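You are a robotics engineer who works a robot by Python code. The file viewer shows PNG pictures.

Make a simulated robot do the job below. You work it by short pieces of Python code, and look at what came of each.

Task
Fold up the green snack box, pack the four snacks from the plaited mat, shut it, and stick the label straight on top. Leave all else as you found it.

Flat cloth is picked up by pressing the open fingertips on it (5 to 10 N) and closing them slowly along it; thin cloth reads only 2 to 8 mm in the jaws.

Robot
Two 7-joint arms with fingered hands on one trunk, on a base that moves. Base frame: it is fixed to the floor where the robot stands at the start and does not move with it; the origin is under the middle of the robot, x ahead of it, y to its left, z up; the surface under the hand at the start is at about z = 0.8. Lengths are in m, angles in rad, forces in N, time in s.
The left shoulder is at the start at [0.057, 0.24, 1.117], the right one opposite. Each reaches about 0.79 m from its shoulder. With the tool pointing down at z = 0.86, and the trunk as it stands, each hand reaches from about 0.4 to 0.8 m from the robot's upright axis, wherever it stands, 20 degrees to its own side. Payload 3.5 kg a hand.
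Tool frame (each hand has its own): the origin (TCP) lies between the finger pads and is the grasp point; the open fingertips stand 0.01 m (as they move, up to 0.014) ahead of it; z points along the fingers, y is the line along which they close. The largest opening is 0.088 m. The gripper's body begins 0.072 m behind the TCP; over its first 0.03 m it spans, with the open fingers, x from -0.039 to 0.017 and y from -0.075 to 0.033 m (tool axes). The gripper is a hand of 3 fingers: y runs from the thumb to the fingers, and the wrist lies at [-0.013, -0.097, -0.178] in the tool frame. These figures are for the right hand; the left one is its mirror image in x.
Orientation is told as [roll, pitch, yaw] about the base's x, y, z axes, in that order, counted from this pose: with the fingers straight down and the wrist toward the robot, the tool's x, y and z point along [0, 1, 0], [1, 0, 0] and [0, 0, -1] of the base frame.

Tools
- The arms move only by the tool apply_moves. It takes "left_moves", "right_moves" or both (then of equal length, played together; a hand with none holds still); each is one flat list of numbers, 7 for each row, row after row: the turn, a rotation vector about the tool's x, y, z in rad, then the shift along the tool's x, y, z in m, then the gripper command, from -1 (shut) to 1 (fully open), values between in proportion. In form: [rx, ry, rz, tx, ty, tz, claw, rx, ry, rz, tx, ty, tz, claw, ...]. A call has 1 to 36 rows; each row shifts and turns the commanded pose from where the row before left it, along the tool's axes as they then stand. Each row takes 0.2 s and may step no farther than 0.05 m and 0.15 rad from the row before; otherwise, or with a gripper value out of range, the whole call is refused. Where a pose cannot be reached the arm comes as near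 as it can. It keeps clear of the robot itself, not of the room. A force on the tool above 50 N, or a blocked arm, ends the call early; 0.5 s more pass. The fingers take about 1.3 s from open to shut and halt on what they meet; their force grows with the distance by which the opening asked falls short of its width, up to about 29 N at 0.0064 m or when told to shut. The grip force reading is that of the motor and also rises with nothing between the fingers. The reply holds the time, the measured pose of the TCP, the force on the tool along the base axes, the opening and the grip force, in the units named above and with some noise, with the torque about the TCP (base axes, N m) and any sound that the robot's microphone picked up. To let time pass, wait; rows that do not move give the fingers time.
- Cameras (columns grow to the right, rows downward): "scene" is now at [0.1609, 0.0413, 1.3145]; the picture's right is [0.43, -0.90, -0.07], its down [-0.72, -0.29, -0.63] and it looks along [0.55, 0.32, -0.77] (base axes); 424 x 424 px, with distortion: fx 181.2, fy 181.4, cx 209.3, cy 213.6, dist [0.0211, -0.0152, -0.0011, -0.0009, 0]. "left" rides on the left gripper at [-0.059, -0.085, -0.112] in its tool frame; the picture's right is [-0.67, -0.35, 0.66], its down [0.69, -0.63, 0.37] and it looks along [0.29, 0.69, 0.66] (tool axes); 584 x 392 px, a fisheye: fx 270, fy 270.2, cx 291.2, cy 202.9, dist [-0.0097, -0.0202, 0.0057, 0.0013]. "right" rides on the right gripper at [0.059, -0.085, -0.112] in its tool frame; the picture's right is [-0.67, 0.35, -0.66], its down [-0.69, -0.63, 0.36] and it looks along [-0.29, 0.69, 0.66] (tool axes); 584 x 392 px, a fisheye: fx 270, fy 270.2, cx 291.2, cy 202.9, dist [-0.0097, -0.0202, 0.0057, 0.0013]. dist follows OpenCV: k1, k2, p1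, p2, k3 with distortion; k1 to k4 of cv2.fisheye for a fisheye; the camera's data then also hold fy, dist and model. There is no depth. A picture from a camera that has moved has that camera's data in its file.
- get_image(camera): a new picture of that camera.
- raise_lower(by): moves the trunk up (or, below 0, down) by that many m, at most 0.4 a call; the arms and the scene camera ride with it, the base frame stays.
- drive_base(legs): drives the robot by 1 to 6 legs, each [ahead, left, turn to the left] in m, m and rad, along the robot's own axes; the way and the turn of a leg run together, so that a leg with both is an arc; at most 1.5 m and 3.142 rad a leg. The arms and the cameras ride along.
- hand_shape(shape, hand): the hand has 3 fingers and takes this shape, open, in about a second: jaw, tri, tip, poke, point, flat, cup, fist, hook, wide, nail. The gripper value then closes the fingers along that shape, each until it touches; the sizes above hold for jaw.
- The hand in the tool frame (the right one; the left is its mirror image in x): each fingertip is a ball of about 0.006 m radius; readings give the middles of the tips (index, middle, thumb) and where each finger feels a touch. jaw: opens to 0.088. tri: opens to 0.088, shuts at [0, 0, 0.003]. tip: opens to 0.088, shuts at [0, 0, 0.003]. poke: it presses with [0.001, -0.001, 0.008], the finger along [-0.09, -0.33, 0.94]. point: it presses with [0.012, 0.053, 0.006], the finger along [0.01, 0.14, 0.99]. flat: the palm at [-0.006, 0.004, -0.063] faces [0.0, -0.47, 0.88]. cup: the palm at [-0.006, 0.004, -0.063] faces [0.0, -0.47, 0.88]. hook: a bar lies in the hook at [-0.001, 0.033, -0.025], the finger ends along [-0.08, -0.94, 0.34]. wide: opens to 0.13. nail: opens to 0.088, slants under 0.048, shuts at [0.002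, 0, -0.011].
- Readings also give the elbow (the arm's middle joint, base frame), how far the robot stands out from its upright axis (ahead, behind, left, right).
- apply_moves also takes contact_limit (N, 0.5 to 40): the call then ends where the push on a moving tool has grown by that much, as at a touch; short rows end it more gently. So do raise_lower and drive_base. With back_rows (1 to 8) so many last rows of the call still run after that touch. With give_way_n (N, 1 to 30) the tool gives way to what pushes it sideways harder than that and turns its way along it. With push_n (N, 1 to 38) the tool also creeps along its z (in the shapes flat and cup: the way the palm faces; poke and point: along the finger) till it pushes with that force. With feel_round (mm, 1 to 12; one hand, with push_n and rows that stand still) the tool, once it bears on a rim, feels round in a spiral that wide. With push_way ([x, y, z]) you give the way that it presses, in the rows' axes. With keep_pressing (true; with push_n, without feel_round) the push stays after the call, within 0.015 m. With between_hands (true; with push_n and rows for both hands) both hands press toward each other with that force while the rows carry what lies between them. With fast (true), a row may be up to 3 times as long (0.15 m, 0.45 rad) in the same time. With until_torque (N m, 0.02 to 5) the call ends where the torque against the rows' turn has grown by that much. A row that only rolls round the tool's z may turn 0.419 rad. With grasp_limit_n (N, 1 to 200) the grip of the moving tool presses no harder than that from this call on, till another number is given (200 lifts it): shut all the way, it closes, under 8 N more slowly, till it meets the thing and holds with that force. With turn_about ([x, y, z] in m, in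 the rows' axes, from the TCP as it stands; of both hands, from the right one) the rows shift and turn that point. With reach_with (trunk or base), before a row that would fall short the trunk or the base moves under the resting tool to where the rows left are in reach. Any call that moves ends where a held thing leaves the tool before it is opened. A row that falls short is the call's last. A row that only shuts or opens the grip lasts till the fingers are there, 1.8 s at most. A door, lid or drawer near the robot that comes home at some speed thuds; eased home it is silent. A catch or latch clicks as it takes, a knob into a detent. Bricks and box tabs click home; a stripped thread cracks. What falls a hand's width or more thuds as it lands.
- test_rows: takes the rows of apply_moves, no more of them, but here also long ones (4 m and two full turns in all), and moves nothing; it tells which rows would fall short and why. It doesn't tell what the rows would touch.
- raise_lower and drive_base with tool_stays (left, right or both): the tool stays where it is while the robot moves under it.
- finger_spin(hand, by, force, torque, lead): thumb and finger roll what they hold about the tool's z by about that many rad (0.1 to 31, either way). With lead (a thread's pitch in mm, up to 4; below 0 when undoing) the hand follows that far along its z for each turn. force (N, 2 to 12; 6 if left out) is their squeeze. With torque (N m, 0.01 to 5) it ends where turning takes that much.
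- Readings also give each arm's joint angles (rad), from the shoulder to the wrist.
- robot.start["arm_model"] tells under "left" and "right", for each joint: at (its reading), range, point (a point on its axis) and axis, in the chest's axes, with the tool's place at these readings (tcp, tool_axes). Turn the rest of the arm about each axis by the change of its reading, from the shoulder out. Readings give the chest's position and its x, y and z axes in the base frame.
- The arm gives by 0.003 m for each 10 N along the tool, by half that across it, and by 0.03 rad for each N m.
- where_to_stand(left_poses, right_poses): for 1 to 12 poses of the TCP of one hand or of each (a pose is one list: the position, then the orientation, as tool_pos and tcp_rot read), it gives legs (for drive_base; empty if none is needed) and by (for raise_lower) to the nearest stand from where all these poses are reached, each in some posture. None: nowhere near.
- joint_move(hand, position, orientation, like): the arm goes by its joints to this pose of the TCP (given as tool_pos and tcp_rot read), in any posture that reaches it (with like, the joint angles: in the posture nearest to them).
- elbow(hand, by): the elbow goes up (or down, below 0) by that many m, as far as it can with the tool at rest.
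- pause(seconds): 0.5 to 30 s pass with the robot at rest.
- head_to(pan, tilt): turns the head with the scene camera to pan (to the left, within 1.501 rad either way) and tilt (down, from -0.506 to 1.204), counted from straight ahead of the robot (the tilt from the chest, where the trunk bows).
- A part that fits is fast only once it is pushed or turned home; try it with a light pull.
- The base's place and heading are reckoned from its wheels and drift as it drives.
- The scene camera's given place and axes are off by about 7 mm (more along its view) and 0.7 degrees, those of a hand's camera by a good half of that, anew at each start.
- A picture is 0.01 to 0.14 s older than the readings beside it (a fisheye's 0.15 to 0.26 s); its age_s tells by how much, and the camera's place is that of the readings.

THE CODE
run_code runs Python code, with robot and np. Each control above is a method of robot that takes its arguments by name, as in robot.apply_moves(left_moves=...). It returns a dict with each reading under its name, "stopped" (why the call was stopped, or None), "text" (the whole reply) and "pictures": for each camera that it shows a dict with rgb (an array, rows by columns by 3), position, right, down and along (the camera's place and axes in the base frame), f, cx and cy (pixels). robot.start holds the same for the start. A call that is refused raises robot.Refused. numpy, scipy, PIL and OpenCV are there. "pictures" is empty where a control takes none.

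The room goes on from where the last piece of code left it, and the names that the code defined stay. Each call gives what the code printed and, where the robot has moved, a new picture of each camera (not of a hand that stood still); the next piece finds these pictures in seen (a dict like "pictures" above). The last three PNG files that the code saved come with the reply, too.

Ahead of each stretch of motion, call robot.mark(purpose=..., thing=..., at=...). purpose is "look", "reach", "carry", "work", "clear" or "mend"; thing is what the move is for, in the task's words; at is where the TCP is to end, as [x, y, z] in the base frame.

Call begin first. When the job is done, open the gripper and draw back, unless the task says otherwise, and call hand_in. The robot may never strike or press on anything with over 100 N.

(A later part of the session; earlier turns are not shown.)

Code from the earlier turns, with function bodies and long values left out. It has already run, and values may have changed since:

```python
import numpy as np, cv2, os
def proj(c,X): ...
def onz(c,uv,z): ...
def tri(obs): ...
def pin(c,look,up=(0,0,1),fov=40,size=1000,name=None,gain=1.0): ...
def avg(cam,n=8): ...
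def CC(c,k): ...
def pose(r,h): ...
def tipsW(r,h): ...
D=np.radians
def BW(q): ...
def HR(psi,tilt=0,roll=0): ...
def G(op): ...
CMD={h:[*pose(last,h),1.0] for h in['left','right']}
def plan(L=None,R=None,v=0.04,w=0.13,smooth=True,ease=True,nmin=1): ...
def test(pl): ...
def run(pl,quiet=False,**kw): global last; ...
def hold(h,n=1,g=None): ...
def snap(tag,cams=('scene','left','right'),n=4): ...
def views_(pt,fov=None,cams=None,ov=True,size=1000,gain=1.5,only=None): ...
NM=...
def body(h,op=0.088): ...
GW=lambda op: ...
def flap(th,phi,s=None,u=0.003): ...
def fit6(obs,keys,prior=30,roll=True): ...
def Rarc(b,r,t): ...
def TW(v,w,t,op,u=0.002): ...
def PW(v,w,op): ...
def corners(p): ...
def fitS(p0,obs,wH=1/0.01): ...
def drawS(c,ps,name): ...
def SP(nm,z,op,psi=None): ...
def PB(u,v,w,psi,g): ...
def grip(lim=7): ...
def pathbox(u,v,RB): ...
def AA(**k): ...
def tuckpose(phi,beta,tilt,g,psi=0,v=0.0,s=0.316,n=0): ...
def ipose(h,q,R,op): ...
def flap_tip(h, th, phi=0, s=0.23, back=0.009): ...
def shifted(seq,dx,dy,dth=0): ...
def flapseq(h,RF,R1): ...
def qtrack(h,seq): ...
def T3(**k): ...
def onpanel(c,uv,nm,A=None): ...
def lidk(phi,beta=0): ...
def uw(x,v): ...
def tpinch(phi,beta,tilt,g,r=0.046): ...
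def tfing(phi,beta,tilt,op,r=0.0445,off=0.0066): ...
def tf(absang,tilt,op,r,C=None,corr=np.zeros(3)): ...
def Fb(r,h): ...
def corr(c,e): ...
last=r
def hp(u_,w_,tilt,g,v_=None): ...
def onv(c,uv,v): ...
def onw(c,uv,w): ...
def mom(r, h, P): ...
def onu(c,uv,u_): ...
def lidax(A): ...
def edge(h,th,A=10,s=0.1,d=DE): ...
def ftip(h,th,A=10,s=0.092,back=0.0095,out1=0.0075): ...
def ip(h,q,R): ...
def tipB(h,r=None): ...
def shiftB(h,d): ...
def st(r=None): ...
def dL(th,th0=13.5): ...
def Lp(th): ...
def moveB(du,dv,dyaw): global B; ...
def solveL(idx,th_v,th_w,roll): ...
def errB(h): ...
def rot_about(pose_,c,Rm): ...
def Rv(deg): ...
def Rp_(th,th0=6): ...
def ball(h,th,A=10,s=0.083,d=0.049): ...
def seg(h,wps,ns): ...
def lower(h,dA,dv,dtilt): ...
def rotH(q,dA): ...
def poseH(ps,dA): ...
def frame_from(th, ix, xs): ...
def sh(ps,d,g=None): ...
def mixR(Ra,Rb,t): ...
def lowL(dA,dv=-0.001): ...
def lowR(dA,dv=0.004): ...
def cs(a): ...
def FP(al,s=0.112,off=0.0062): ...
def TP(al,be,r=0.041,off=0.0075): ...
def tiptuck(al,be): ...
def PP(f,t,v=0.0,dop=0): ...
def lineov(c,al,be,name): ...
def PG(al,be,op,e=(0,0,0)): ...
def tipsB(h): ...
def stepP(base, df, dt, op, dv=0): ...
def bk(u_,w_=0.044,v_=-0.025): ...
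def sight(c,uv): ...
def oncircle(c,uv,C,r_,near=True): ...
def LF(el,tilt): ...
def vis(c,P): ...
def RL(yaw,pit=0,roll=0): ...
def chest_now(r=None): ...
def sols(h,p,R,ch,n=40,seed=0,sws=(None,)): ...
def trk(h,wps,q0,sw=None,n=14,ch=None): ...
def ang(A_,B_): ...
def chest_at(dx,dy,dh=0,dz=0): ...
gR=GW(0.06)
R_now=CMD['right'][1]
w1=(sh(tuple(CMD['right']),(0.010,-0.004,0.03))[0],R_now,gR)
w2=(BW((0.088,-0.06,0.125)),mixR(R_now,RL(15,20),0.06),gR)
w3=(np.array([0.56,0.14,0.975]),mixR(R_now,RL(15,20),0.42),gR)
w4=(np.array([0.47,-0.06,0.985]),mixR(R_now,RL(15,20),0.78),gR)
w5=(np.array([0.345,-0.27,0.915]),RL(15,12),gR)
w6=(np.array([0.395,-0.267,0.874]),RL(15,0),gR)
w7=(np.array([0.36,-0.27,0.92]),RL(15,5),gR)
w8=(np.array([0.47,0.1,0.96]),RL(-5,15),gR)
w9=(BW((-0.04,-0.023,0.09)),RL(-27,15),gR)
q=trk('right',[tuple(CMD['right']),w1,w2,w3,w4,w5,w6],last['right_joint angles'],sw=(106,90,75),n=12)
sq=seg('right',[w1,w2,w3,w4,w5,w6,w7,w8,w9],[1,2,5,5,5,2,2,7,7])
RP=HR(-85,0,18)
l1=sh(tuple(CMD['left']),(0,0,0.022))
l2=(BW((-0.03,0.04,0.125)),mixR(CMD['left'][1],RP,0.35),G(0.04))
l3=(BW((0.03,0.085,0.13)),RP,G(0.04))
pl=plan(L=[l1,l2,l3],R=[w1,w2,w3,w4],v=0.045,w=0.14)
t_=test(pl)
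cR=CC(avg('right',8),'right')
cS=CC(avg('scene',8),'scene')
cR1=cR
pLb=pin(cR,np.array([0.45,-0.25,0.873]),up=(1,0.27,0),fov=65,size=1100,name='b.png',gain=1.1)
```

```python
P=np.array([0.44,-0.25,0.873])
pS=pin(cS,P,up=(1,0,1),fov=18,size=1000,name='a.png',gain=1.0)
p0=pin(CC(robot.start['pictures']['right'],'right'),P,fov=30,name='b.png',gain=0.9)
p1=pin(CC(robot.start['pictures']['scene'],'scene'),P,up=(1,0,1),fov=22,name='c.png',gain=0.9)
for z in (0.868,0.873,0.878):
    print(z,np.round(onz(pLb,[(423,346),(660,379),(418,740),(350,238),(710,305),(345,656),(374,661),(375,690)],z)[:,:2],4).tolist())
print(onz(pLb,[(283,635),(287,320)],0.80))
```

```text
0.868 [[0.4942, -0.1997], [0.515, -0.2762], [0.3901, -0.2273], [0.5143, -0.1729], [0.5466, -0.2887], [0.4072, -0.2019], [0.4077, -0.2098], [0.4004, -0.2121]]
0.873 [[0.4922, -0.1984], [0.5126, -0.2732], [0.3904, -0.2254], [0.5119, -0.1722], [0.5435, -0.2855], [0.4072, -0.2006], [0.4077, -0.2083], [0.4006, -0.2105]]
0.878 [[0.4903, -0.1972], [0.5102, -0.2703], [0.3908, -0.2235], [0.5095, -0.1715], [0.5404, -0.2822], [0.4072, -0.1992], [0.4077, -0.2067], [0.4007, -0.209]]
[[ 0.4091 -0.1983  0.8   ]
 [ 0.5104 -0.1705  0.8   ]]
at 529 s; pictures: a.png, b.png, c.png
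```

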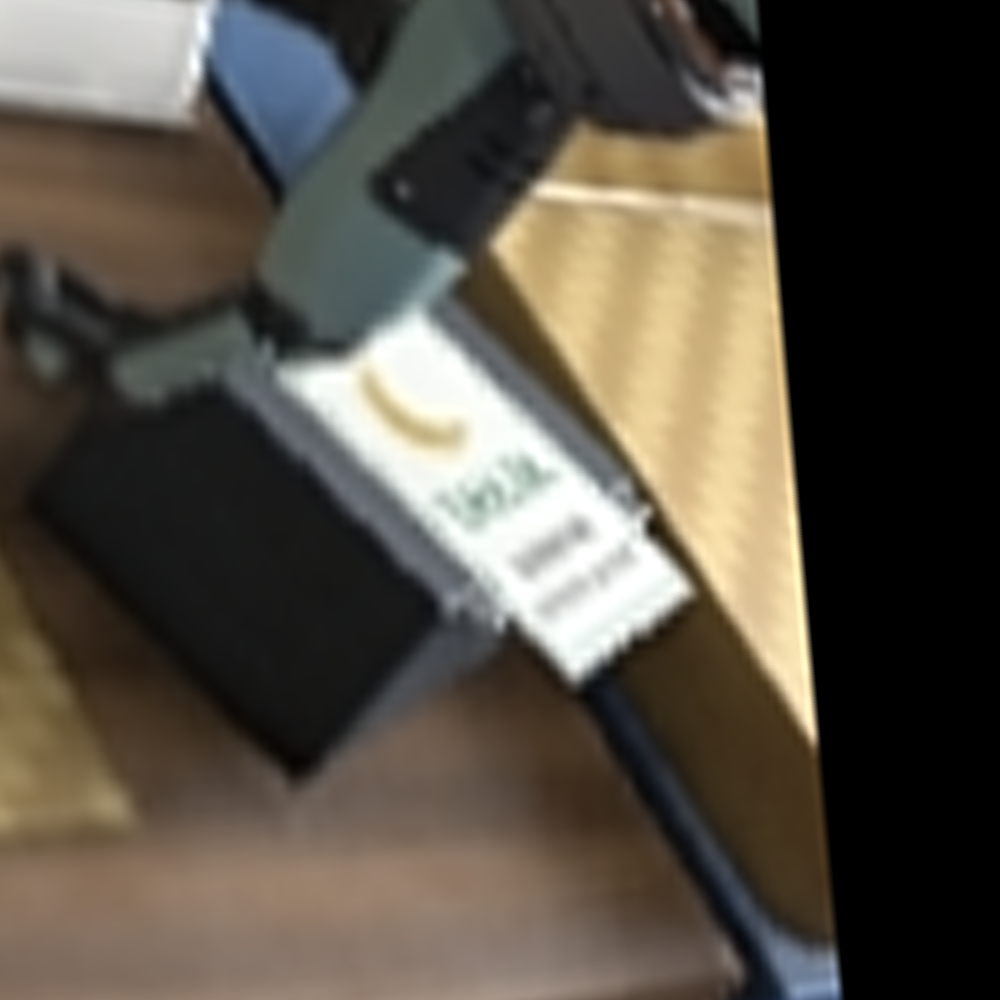

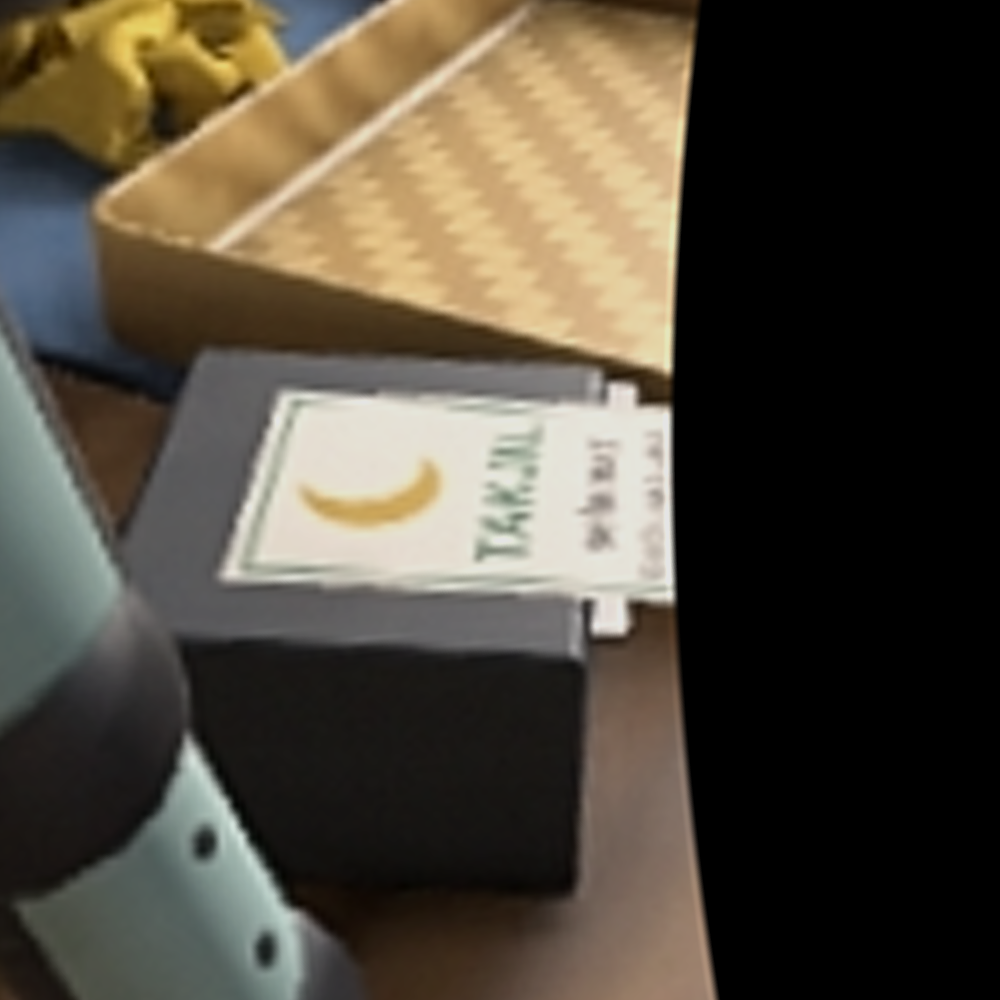

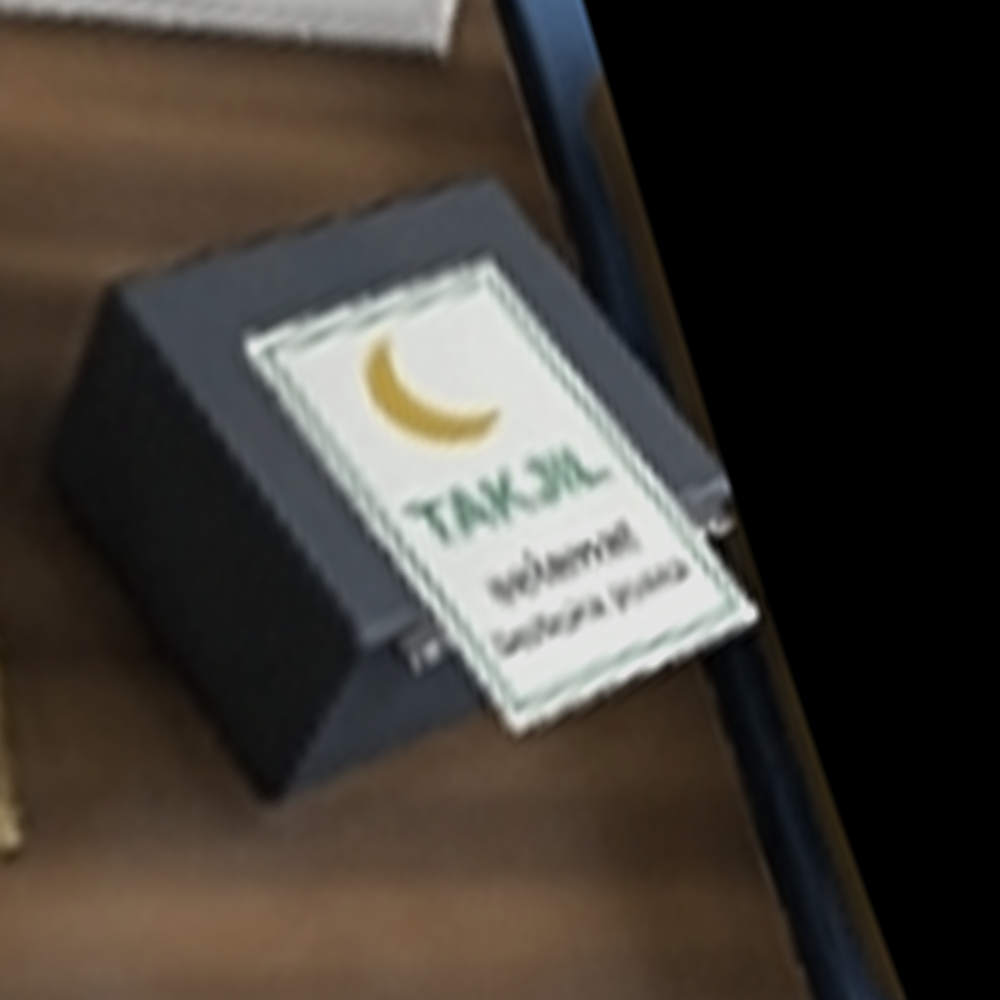

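```python
for op in (0.0,0.012,0.03):
    P_,rad=body('right',op)
    print(op,[(NM[i],np.round(P_[i],3).tolist(),round(float(rad[i]),3)) for i in range(len(P_)) if P_[i][2]>-0.075])
```

```text
0.0 [('idx', [0.004, 0.004, 0.003], 0.006), ('mid', [-0.009, 0.004, 0.004], 0.006), ('thumb', [0.0, -0.007, 0.003], 0.006), ('iPIP', [0.007, 0.019, -0.026], 0.008), ('mPIP', [-0.012, 0.022, -0.029], 0.009), ('iMCP', [0.01, 0.025, -0.064], 0.01), ('mMCP', [-0.014, 0.025, -0.067], 0.01), ('tMP', [0.0, -0.025, -0.04], 0.009), ('thenar', [0.003, -0.028, -0.062], 0.016), ('tIP', [0.0, -0.018, -0.012], 0.007), ('mDIP', [-0.01, 0.014, -0.009], 0.008), ('iDIP', [0.005, 0.012, -0.008], 0.007), ('iProx', [0.009, 0.022, -0.045], 0.008), ('mProx', [-0.013, 0.024, -0.048], 0.008)]
0.012 [('idx', [0.005, 0.012, 0.002], 0.006), ('mid', [-0.009, 0.012, 0.003], 0.006), ('thumb', [0.0, -0.012, 0.001], 0.006), ('iPIP', [0.008, 0.02, -0.028], 0.008), ('mPIP', [-0.012, 0.036, -0.037], 0.009), ('iMCP', [0.01, 0.025, -0.064], 0.01), ('mMCP', [-0.014, 0.025, -0.067], 0.01), ('tMP', [0.0, -0.022, -0.043], 0.009), ('thenar', [0.003, -0.028, -0.062], 0.016), ('tIP', [0.0, -0.016, -0.017], 0.007), ('mDIP', [-0.011, 0.027, -0.013], 0.008), ('iDIP', [0.006, 0.014, -0.013], 0.007), ('iProx', [0.009, 0.022, -0.046], 0.008), ('mProx', [-0.013, 0.031, -0.052], 0.008)]
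0.03 [('idx', [0.005, 0.021, 0.002], 0.006), ('mid', [-0.009, 0.021, 0.003], 0.006), ('thumb', [0.0, -0.021, 0.001], 0.006), ('iPIP', [0.008, 0.024, -0.028], 0.008), ('mPIP', [-0.012, 0.04, -0.037], 0.009), ('iMCP', [0.01, 0.025, -0.064], 0.01), ('mMCP', [-0.014, 0.025, -0.067], 0.01), ('tMP', [0.0, -0.026, -0.043], 0.009), ('thenar', [0.003, -0.028, -0.062], 0.016), ('tIP', [0.0, -0.023, -0.017], 0.007), ('mDIP', [-0.011, 0.034, -0.013], 0.008), ('iDIP', [0.006, 0.021, -0.013], 0.007), ('iProx', [0.009, 0.024, -0.046], 0.008), ('mProx', [-0.013, 0.033, -0.052], 0.008)]
at 529 s; pictures: none, as the robot has not moved
```

```python
dL=np.array([np.cos(D(15)),np.sin(D(15)),0.]);nL=np.array([-dL[1],dL[0],0.])
E=np.array([0.3894,-0.2661,0.877])
a1=(np.array([0.395,-0.18,0.965]),mixR(CMD['right'][1],RL(15,0),0.5),GW(0.045))
a2=(E-0.045*dL+[0,0.008,0.03],RL(15,5),GW(0.032))
a3=(E-0.028*dL+[0,0,0.002],RL(15,0),GW(0.03))
pl=plan(R=[a1,a2,a3],v=0.04,w=0.13);print(len(pl['right']))
t_=test(pl)
if 'short' not in t_['text']:
    robot.mark(purpose='reach',thing='label',at=[float(x) for x in a3[0]])
    r=run(pl,contact_limit=None) if False else run(pl)
    V=snap('lab_hover')
    views_(E+0.04*dL,ov=False,cams=('scene','right'),fov=dict(scene=25,right=70),gain=1.0)
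```

```text
10
every row is in reach
right fingertips at the last pose, as now bent (base frame): [[0.366, -0.276, 0.84], [0.362, -0.263, 0.84], [0.364, -0.272, 0.913]]
t 531.6 stopped: None {}
  right tcpB [ 0.1244 -0.7163  0.0746] err [-1.   0.7 -2.4] 0.006 F [0.  0.1 0. ] open 0.0289 0.3 elbow [0.1185, -0.1049, 1.1718]
    tipsB [[0.1298, -0.7163, 0.0541], [0.1207, -0.7077, 0.0524], [0.1268, -0.714, 0.0961]] q [1.33, 1.749, -2.564, 1.105, 0.627, 1.236, -2.621]
   > right joints allow a turn about the tool's z of: [0.524, -0.349]
at 532 s; pictures: scene, right, v_scene.png, v_right.png
```

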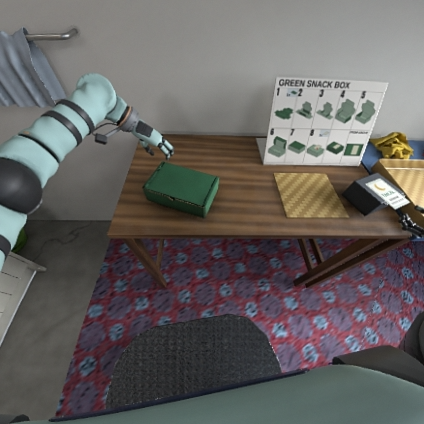

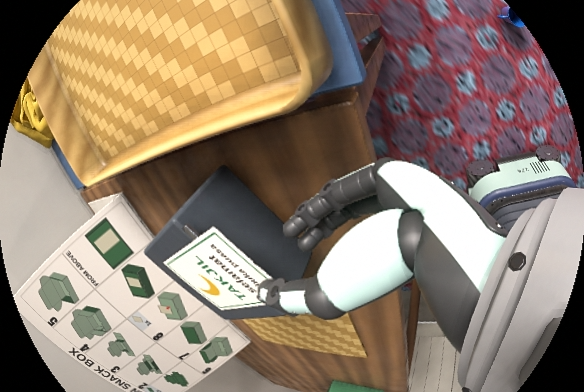

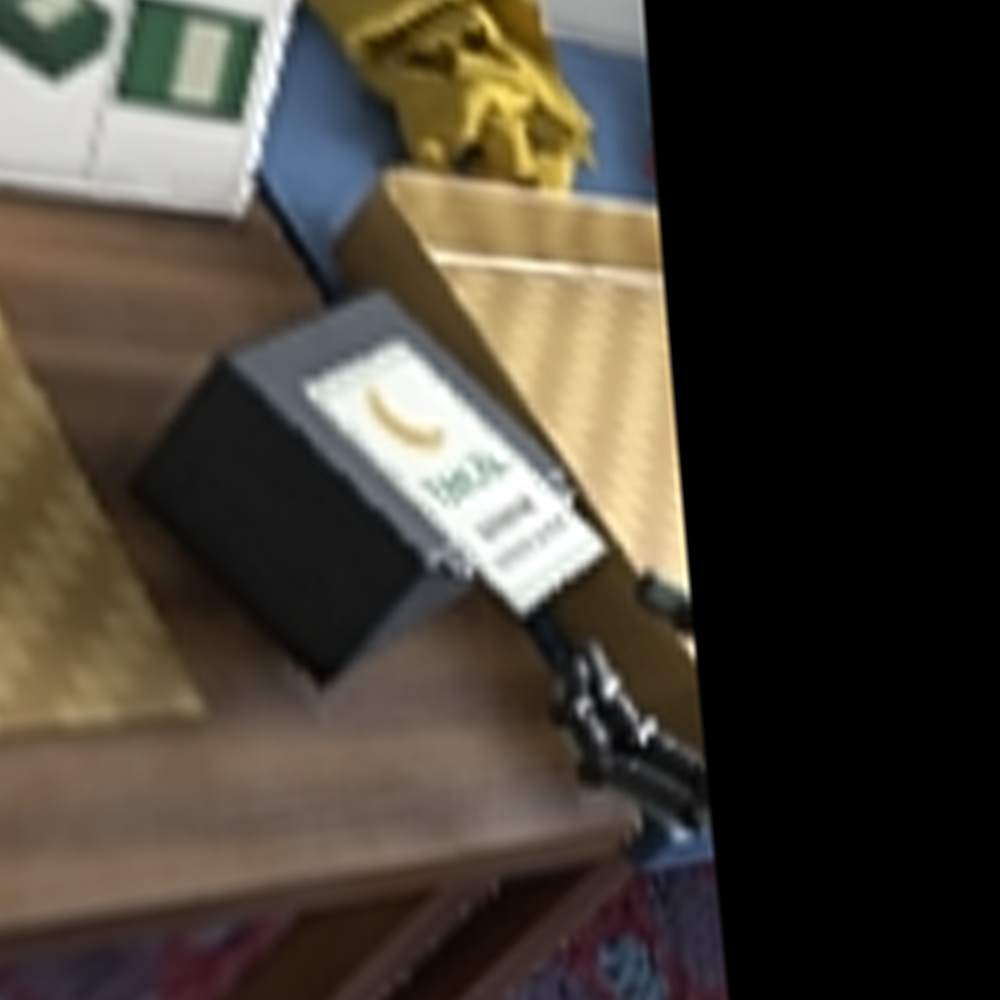

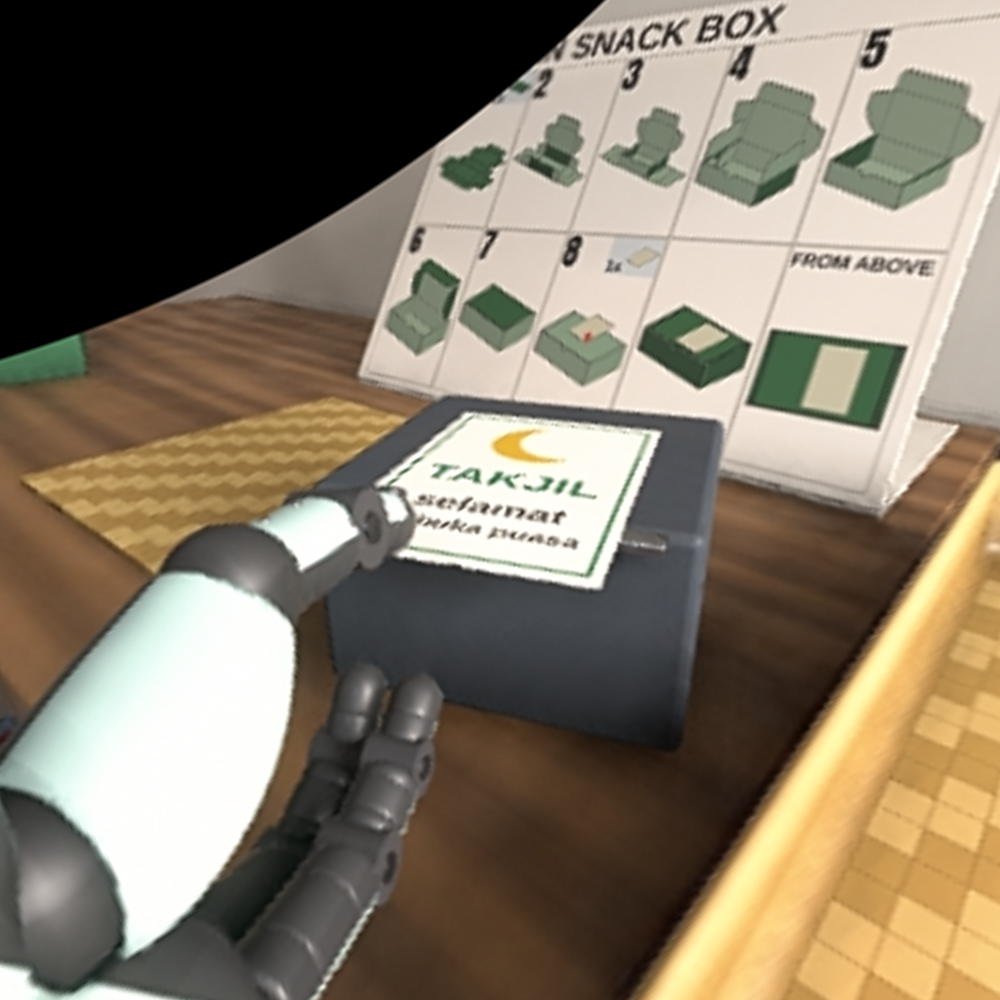

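```python
cR2=CC(avg('right',8),'right')
pA=pin(cR2,E+0.04*dL,fov=30,size=1100,name='a.png',gain=0.95)
pB=pin(cR1,np.array([0.45,-0.25,0.873]),up=(1,0.27,0),fov=36,size=1100,name='b.png',gain=0.9)
p,R=pose(last,'right');print(p,R.round(3),cR2['position'])
print(np.round(proj(pA,tipsW(last,'right'))))
```

```text
[ 0.3614 -0.2726  0.8766] [[ 0.256 -0.005  0.967]
 [-0.967  0.003  0.257]
 [-0.004 -1.    -0.004]] [ 0.2694 -0.3604  0.9619]
[[ 320. 1121.]
 [ 171. 1113.]
 [ 239.  635.]]
at 532 s; pictures: a.png, b.png
```

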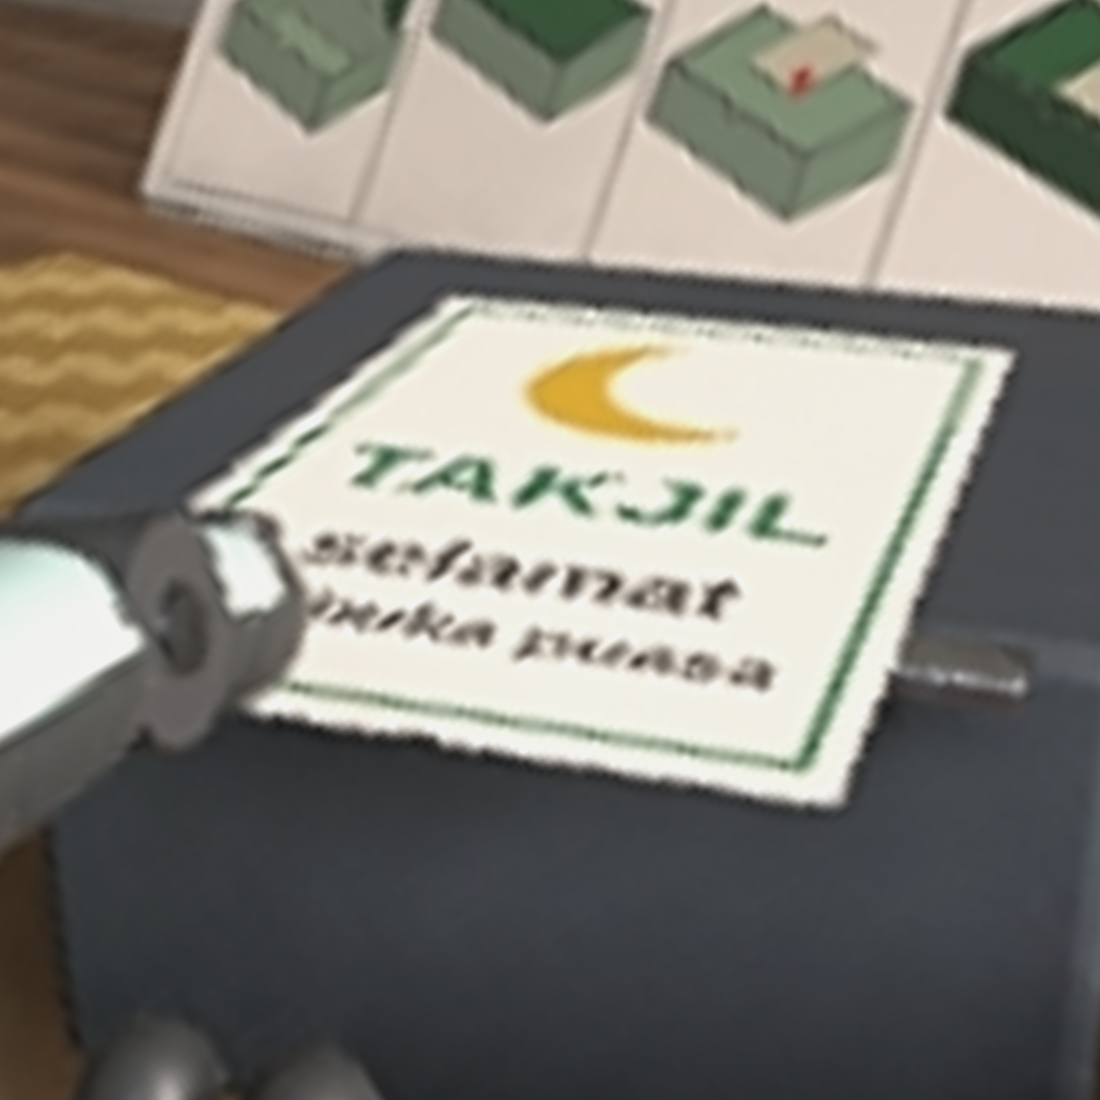

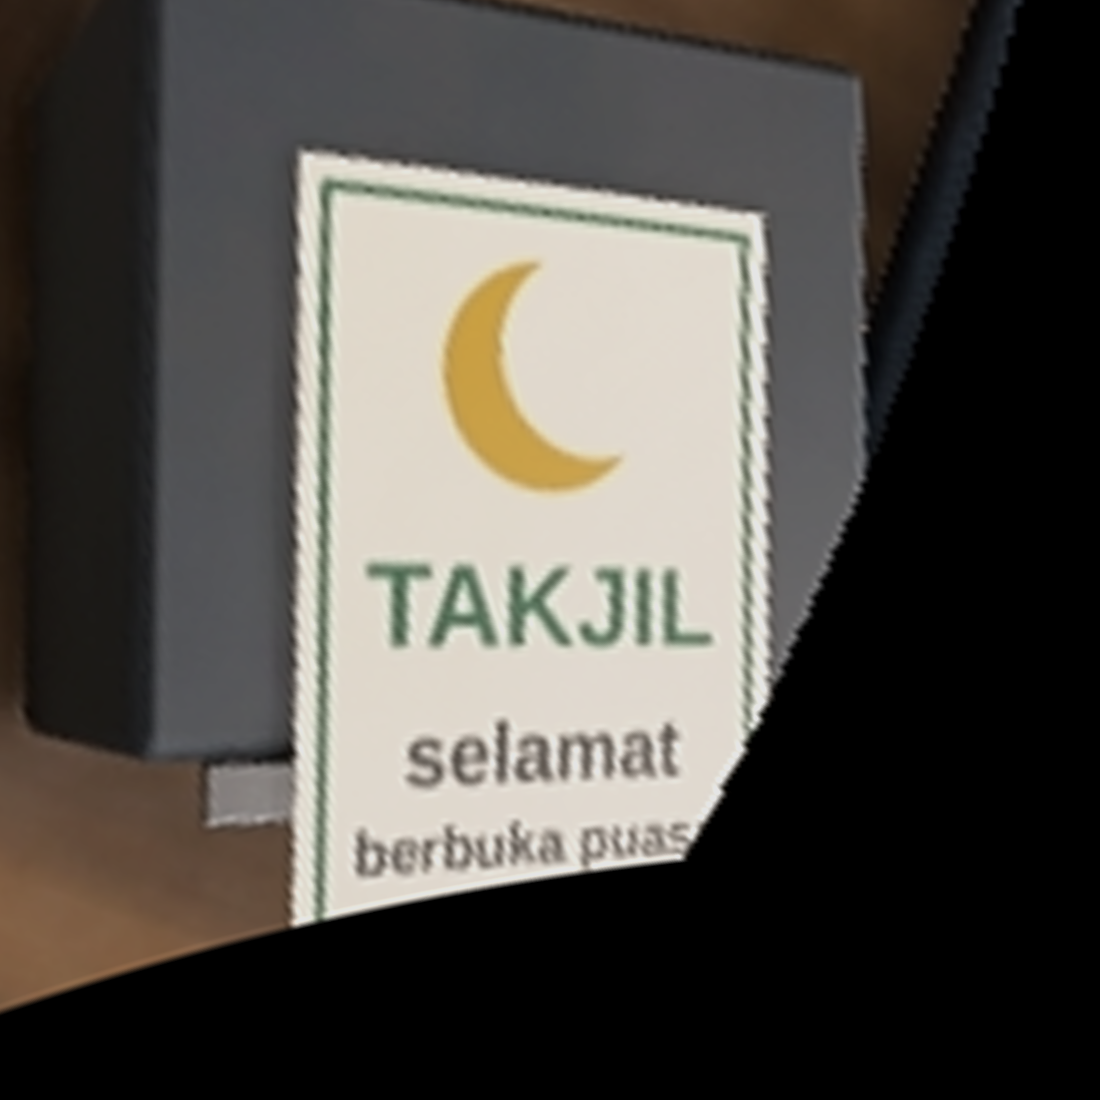

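```python
prs={'TL':((442,297),(298,150)),'TR':((1020,352),(765,213)),'moon_tip':((738,436),(624,456)),'Lend':((828,541),(712,640)),'t':((738,620),(680,776)),'p':((520,660),(588,866))}
for k,(a_,b_) in prs.items():
    X,e=tri([(pA,a_),(pB,b_)]);print(k,np.round(X,4),np.round(e,1),'s,n',np.round([(X-E)@dL,(X-E)@nL],4))
for z in (0.872,0.875,0.878):
    Q=onz(pA,[(442,297),(1020,352),(843,808),(250,715),(1027,695)],z)
    print(z,np.round(np.c_[(Q-E)@dL,(Q-E)@nL],4).tolist())
```

```text
TL [ 0.4902 -0.1968  0.8778] [0.1 0.1] s,n [0.1153 0.0409]
TR [ 0.5117 -0.2718  0.8769] [8.7 7.1] s,n [ 0.1167 -0.0372]
moon_tip [ 0.4663 -0.2563  0.8772] [1.7 1.3] s,n [ 0.0768 -0.0105]
Lend [ 0.4442 -0.2785  0.8773] [5.  3.3] s,n [ 0.0498 -0.0261]
t [ 0.4235 -0.2789  0.8767] [10.1  6.4] s,n [ 0.0296 -0.0212]
p [ 0.407  -0.2663  0.8764] [1.  0.6] s,n [ 0.0169 -0.0047]
0.872 [[0.1329, 0.0478], [0.1341, -0.0365], [0.0081, -0.0365], [0.0071, 0.0178], [0.0333, -0.0488]]
0.875 [[0.1238, 0.0442], [0.1249, -0.0373], [0.0031, -0.0373], [0.0021, 0.0152], [0.0275, -0.0492]]
0.878 [[0.1147, 0.0406], [0.1158, -0.0381], [-0.0018, -0.0381], [-0.0028, 0.0126], [0.0217, -0.0496]]
at 532 s; pictures: none, as the robot has not moved
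```

```python
Gp=E+0.009*dL+0.002*nL;Gp[2]=0.877
g1=(Gp,RL(15,0),GW(0.02))
g2=(Gp-0.03*dL+[0,0,0.02],RL(15,5),-1)
g3=(np.array([0.39,-0.2,0.945]),RL(10,12),-1)
g4=(np.array([0.48,0.1,0.97]),RL(-8,18),-1)
g5=(BW((-0.046,-0.019,0.125)),RL(-27,18),-1)
g6=(BW((-0.046,-0.019,0.098)),RL(-27,18),-1)
sq=seg('right',[g1,g2,g3,g4,g5,g6],[3,3,3,10,10,2])
test({'right':sq});
test({'right':sq[:3]});
```

```text
every row is in reach
right fingertips at the last pose, as now bent (base frame): [[0.523, 0.423, 0.878], [0.528, 0.437, 0.877], [0.537, 0.422, 0.919]]
every row is in reach
right fingertips at the last pose, as now bent (base frame): [[0.402, -0.264, 0.853], [0.398, -0.251, 0.852], [0.4, -0.26, 0.896]]
at 532 s; pictures: scene
```

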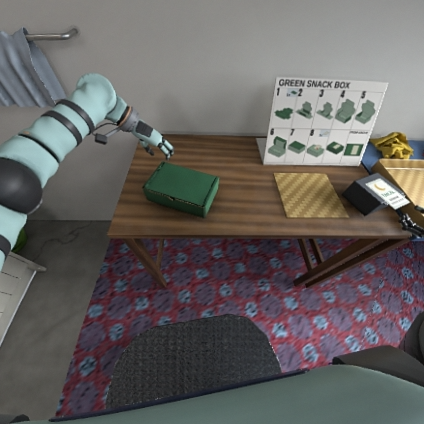

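```python
Gp[2]=0.878
g1=(Gp.copy(),RL(15,0),GW(0.018))
robot.mark(purpose='reach',thing='label',at=[float(x) for x in Gp])
r=run(plan(R=[g1],v=0.015),contact_limit=None) if False else run(plan(R=[g1],v=0.015))
T=tipsW(r,'right');print(pose(r,'right')[0],np.round(np.c_[(T-E)@dL,(T-E)@nL,T[:,2]],4))
V=snap('lab_in',cams=('right',))
views_(E+0.02*dL,ov=False,cams=('right',),fov=dict(right=50),gain=1.0)
```

```text
t 533.0 stopped: None {}
  right tcpB [ 0.1505 -0.6895  0.0735] err [-0.8  1.1 -2.5] 0.007 F [-0.1  0.8  2.4] open 0.0162 0.0 elbow [0.1192, -0.1067, 1.172]
    tipsB [[0.1547, -0.6929, 0.0674], [0.1456, -0.682, 0.0594], [0.1513, -0.6907, 0.079]] q [1.244, 1.761, -2.314, 1.131, 0.548, 1.082, -2.491]
   > right_touch: [-, -, [0.0017, 0.0003, -0.0003]]
   > right joints allow a turn about the tool's z of: [0.524, -0.349]
[ 0.3968 -0.2607  0.8755] [[ 0.0094 -0.002   0.8694]
 [ 0.01    0.0122  0.8614]
 [ 0.0084  0.0019  0.881 ]]
at 533 s; pictures: scene, right, v_right.png
```

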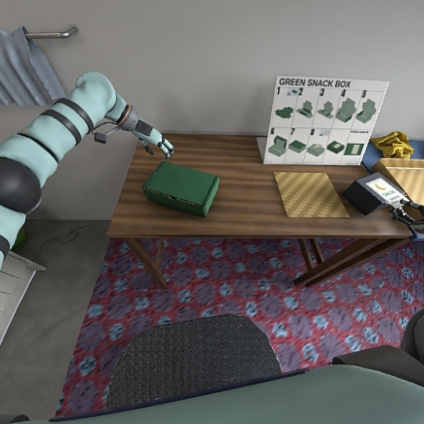

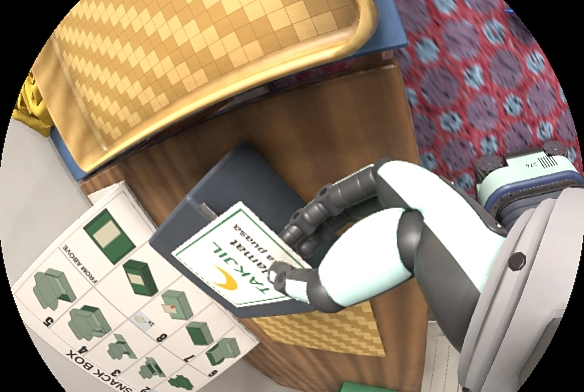

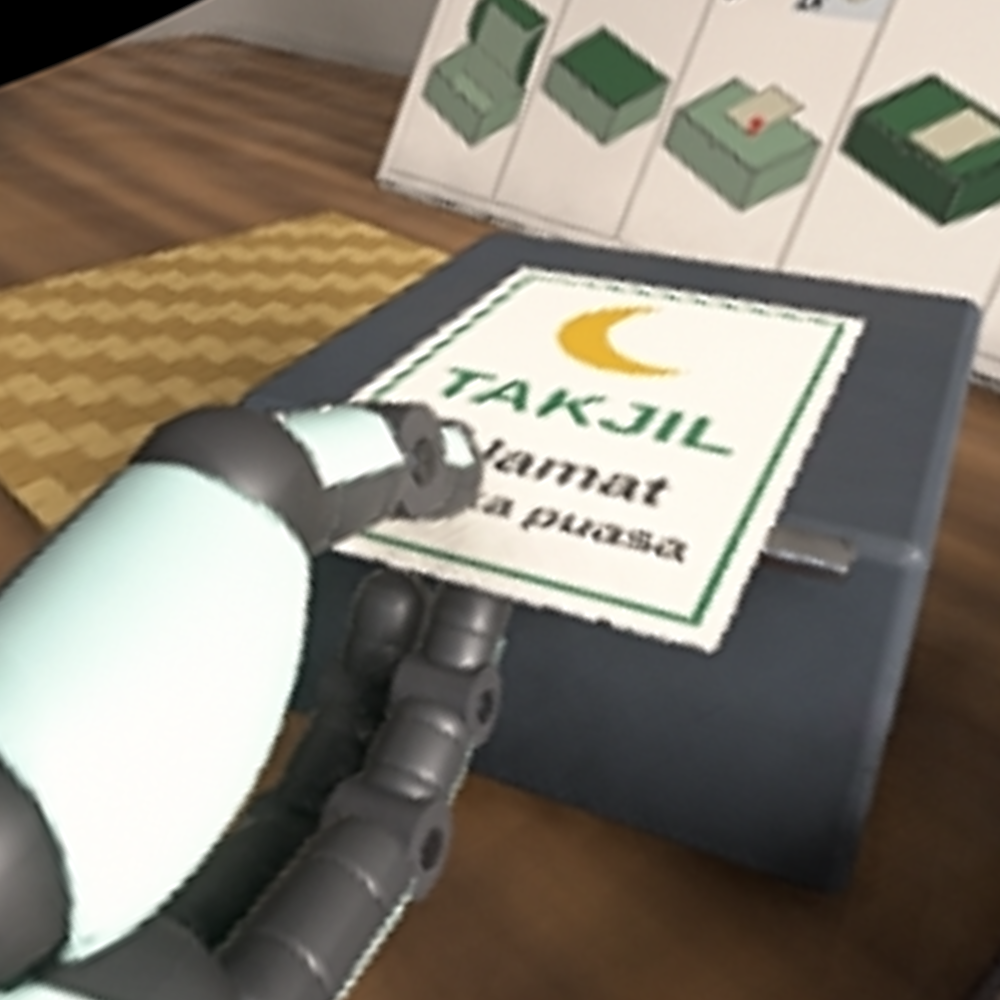

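```python
print(r['right_fingertips'])
robot.mark(purpose='work',thing='label',at=[float(x) for x in CMD['right'][0]+0.002*dL+[0,0,0.0008]])
ps=(CMD['right'][0]+0.002*dL+[0,0,0.0008],CMD['right'][1],-1)
r=run({'right':[ps,ps,ps]},grasp_limit_n=12)
T=tipsW(r,'right');print(pose(r,'right')[0],np.round(np.c_[(T-E)@dL,(T-E)@nL,T[:,2]],4),r['right_fingertips'],r['right_contact_force'],r['right_moment'])
V=snap('lab_pinch',cams=('right',))
views_(E+0.02*dL,ov=False,cams=('right',),fov=dict(right=50),gain=1.0)
```

```text
[[0.0053, 0.0061, 0.0009], [-0.0088, 0.0141, 0.0015], [0.0014, -0.0055, -0.0002]]
t 534.1 stopped: None {}
  right tcpB [ 0.1518 -0.6879  0.0728] err [-0.8  1.5 -4. ] 0.007 F [ 0.1  0.2 -0.4] open 0.0086 0.0 elbow [0.1162, -0.1042, 1.1704]
    tipsB [[0.1563, -0.6902, 0.064], [0.147, -0.6796, 0.0685], [0.1532, -0.6877, 0.0813]] q [1.253, 1.765, -2.313, 1.134, 0.541, 1.073, -2.482]
   > left_mean force: [-0.04, -0.17, 0.05]
   > right_mean force: [-0.01, -0.17, -0.38]
   > right_touch: [-, [-0.0074, -0.0015, 0.0033], [0.0, -0.0025, 0.0013]]
   > right joints allow a turn about the tool's z of: [0.524, -0.349]
[ 0.3987 -0.2598  0.8748] [[ 0.0124 -0.0011  0.866 ]
 [ 0.0126  0.013   0.8705]
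 [ 0.0118  0.0028  0.8833]] [[0.0048, 0.0088, 0.0018], [-0.0093, 0.0043, 0.002], [0.0008, -0.0085, 0.0011]] [0.2, 0.1, -0.4] [0.02, -0.03, 0.01]
at 534 s; pictures: scene, right, v_right.png
```

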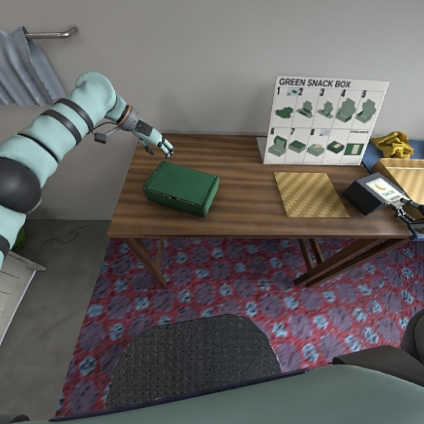

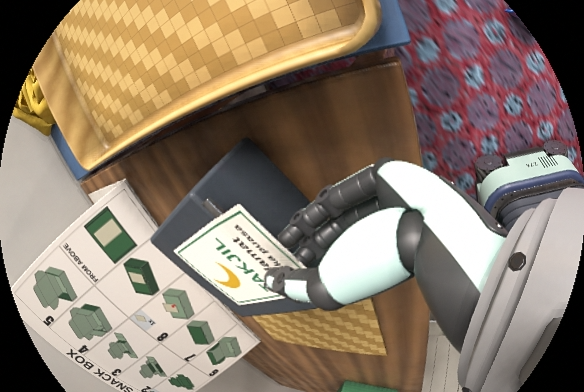

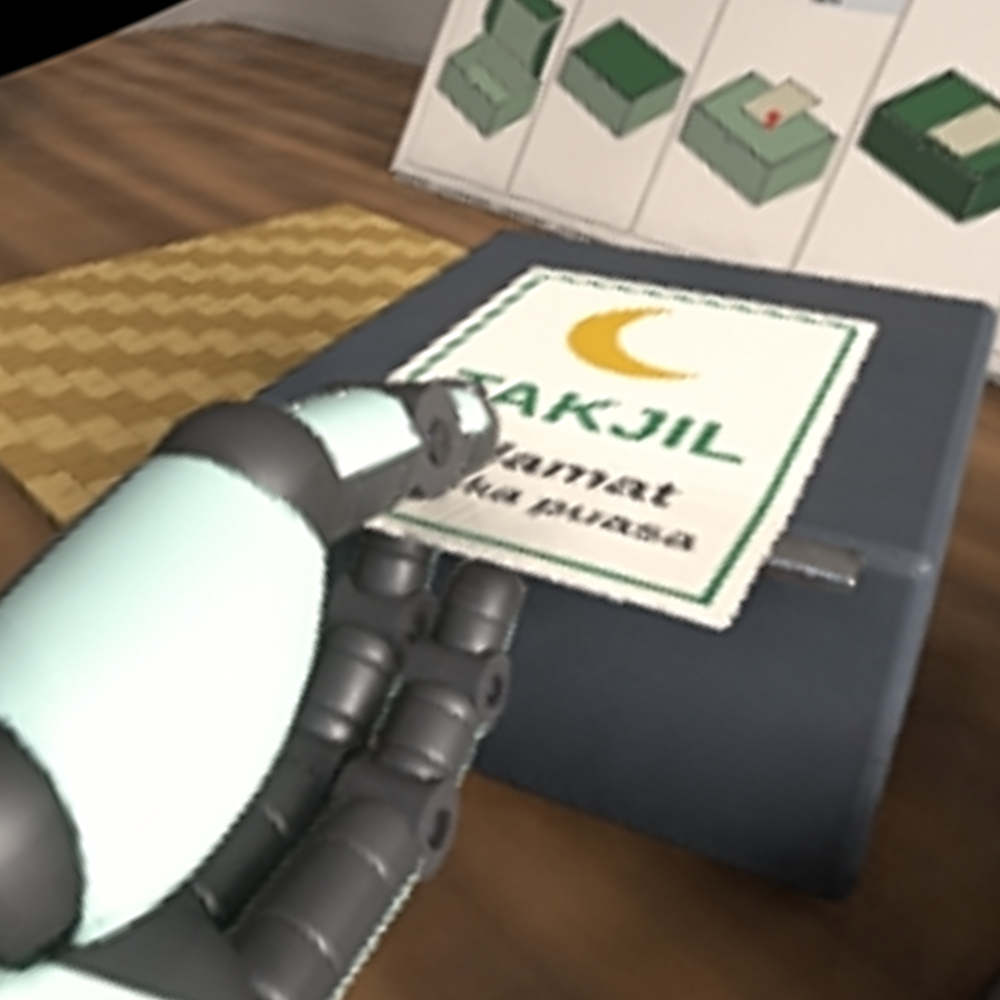

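```python
r=run({'right':hold('right',3,-1)},grasp_limit_n=12)
T=tipsW(r,'right');print(pose(r,'right')[0],np.round(np.c_[(T-E)@dL,(T-E)@nL,T[:,2]],4),r['right_fingertips'],r['right_contact_force'],r['right_moment'])
V=snap('lab_pinch2',cams=('right',))
views_(E+0.02*dL,ov=False,cams=('right',),fov=dict(right=50),gain=1.0)
```

```text
t 535.2 stopped: None {}
  right tcpB [ 0.1518 -0.6879  0.0727] err [-0.8  1.5 -4.1] 0.007 F [ 0.9  1.1 -0.2] open 0.0003 12.1 elbow [0.1162, -0.1042, 1.1704]
    tipsB [[0.1583, -0.6898, 0.0699], [0.1478, -0.679, 0.0686], [0.1526, -0.6869, 0.0804]] q [1.253, 1.763, -2.313, 1.133, 0.541, 1.075, -2.482]
   > left_mean force: [0.07, 0.18, 0.2]
   > right_mean force: [-0.36, 0.04, 0.05]
   > right_touch: [[0.0047, -0.0014, 0.0039], -, [-0.0004, -0.0022, 0.0015]]
   > right joints allow a turn about the tool's z of: [0.524, -0.349]
[ 0.3987 -0.2598  0.8747] [[ 0.0141 -0.0021  0.8719]
 [ 0.0136  0.0129  0.8706]
 [ 0.0118  0.0038  0.8824]] [[0.0058, 0.0028, 0.0035], [-0.0092, 0.0041, 0.003], [-0.0002, -0.0077, 0.0012]] [1.3, 0.6, -0.2] [-0.05, 0.01, 0.03]
at 535 s; pictures: scene, right, v_right.png
```

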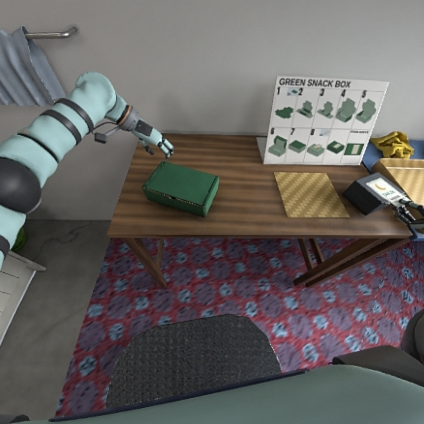

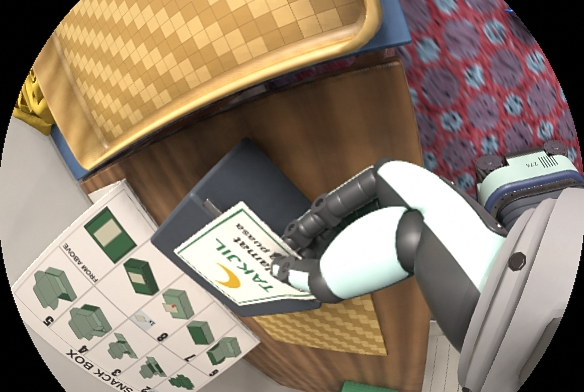

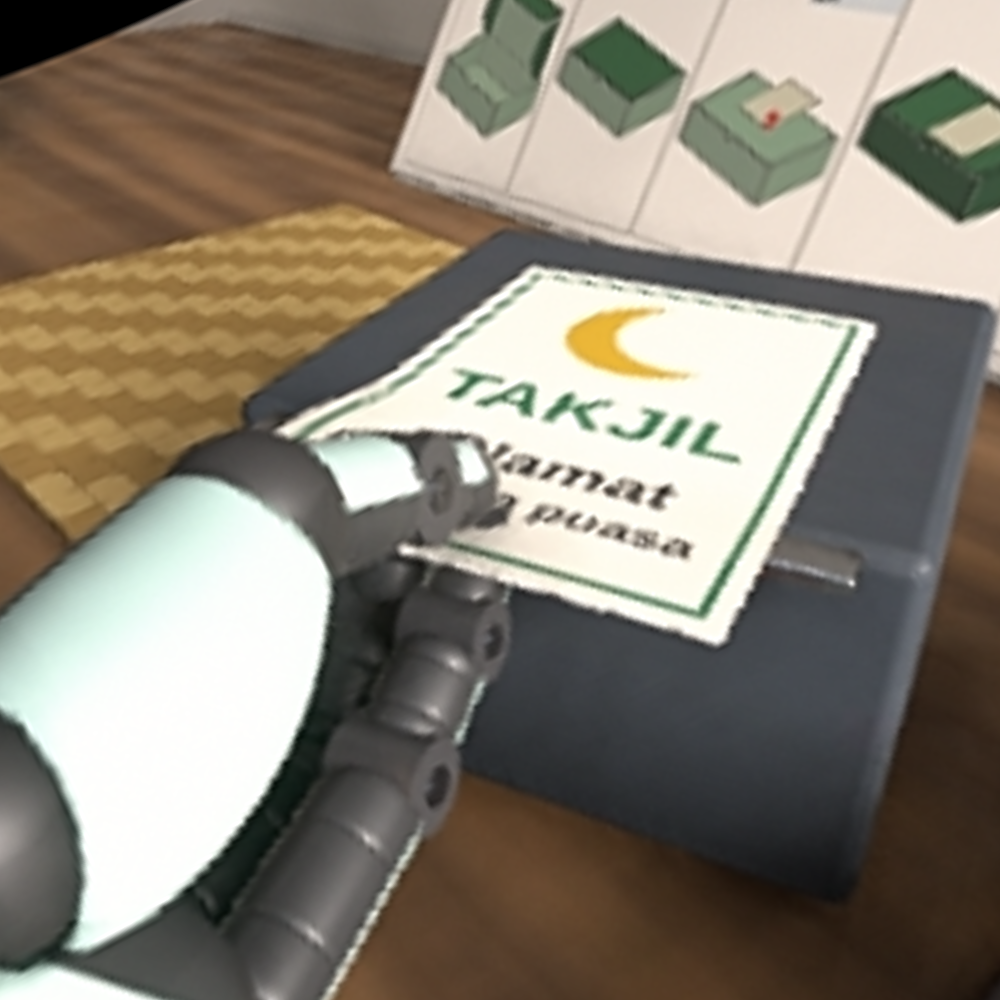

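```python
Pg=CMD['right'][0].copy()
k1=(Pg+0.002*dL+[0,0,0.011],RL(15,14),-1)
k2=(Pg+0.004*dL+[0,0,0.021],RL(15,22),-1)
sq=seg('right',[k1,k2],[3,3]);t_=test({'right':sq})
robot.mark(purpose='work',thing='label',at=[float(x) for x in k2[0]])
r=run({'right':sq},contact_limit=5)
def lab_st(tag,fov=55):
    global V
    T=tipsW(last,'right');print(pose(last,'right')[0],np.round(np.c_[(T-E)@dL,(T-E)@nL,T[:,2]],4),last['right_fingertips'],'F',last['right_contact_force'],last['right_moment'])
    V=snap(tag,cams=('scene','right'))
    views_(pose(last,'right')[0]+0.04*dL-[0,0,0.01],ov=False,cams=('scene','right'),fov=dict(right=fov,scene=22),gain=1.0)
lab_st('peel1')
```

```text
every row is in reach
right fingertips at the last pose, as now bent (base frame): [[0.406, -0.264, 0.893], [0.402, -0.25, 0.892], [0.408, -0.258, 0.903]]
t 536.8 stopped: None {}
  right tcpB [ 0.1554 -0.6874  0.0962] err [-1.3 -0.7 -1.6] 0.007 F [-0.1  0.8 -0.1] open 0.0003 12.2 elbow [0.0941, -0.1033, 1.1996]
    tipsB [[0.1588, -0.6885, 0.0934], [0.1498, -0.6811, 0.0932], [0.1571, -0.6845, 0.1016]] q [1.452, 1.89, -2.114, 1.199, -0.459, 0.881, -1.6]
   > right_touch: [[0.0029, -0.0019, 0.0019], [-0.0088, -0.0013, 0.0015], [0.0007, -0.0019, 0.0017]]
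   > right joints allow a turn about the tool's z of: [0.698, -0.873]
[ 0.4021 -0.261   0.8982] [[ 0.0154 -0.0015  0.8954]
 [ 0.0137  0.01    0.8952]
 [ 0.0168  0.0026  0.9036]] [[0.0031, 0.0019, 0.0028], [-0.0084, 0.0028, 0.0012], [-0.001, -0.0062, 0.001]] F [0.3, 0.7, -0.1] [0.02, 0.01, -0.03]
at 537 s; pictures: scene, right, v_scene.png, v_right.png
```

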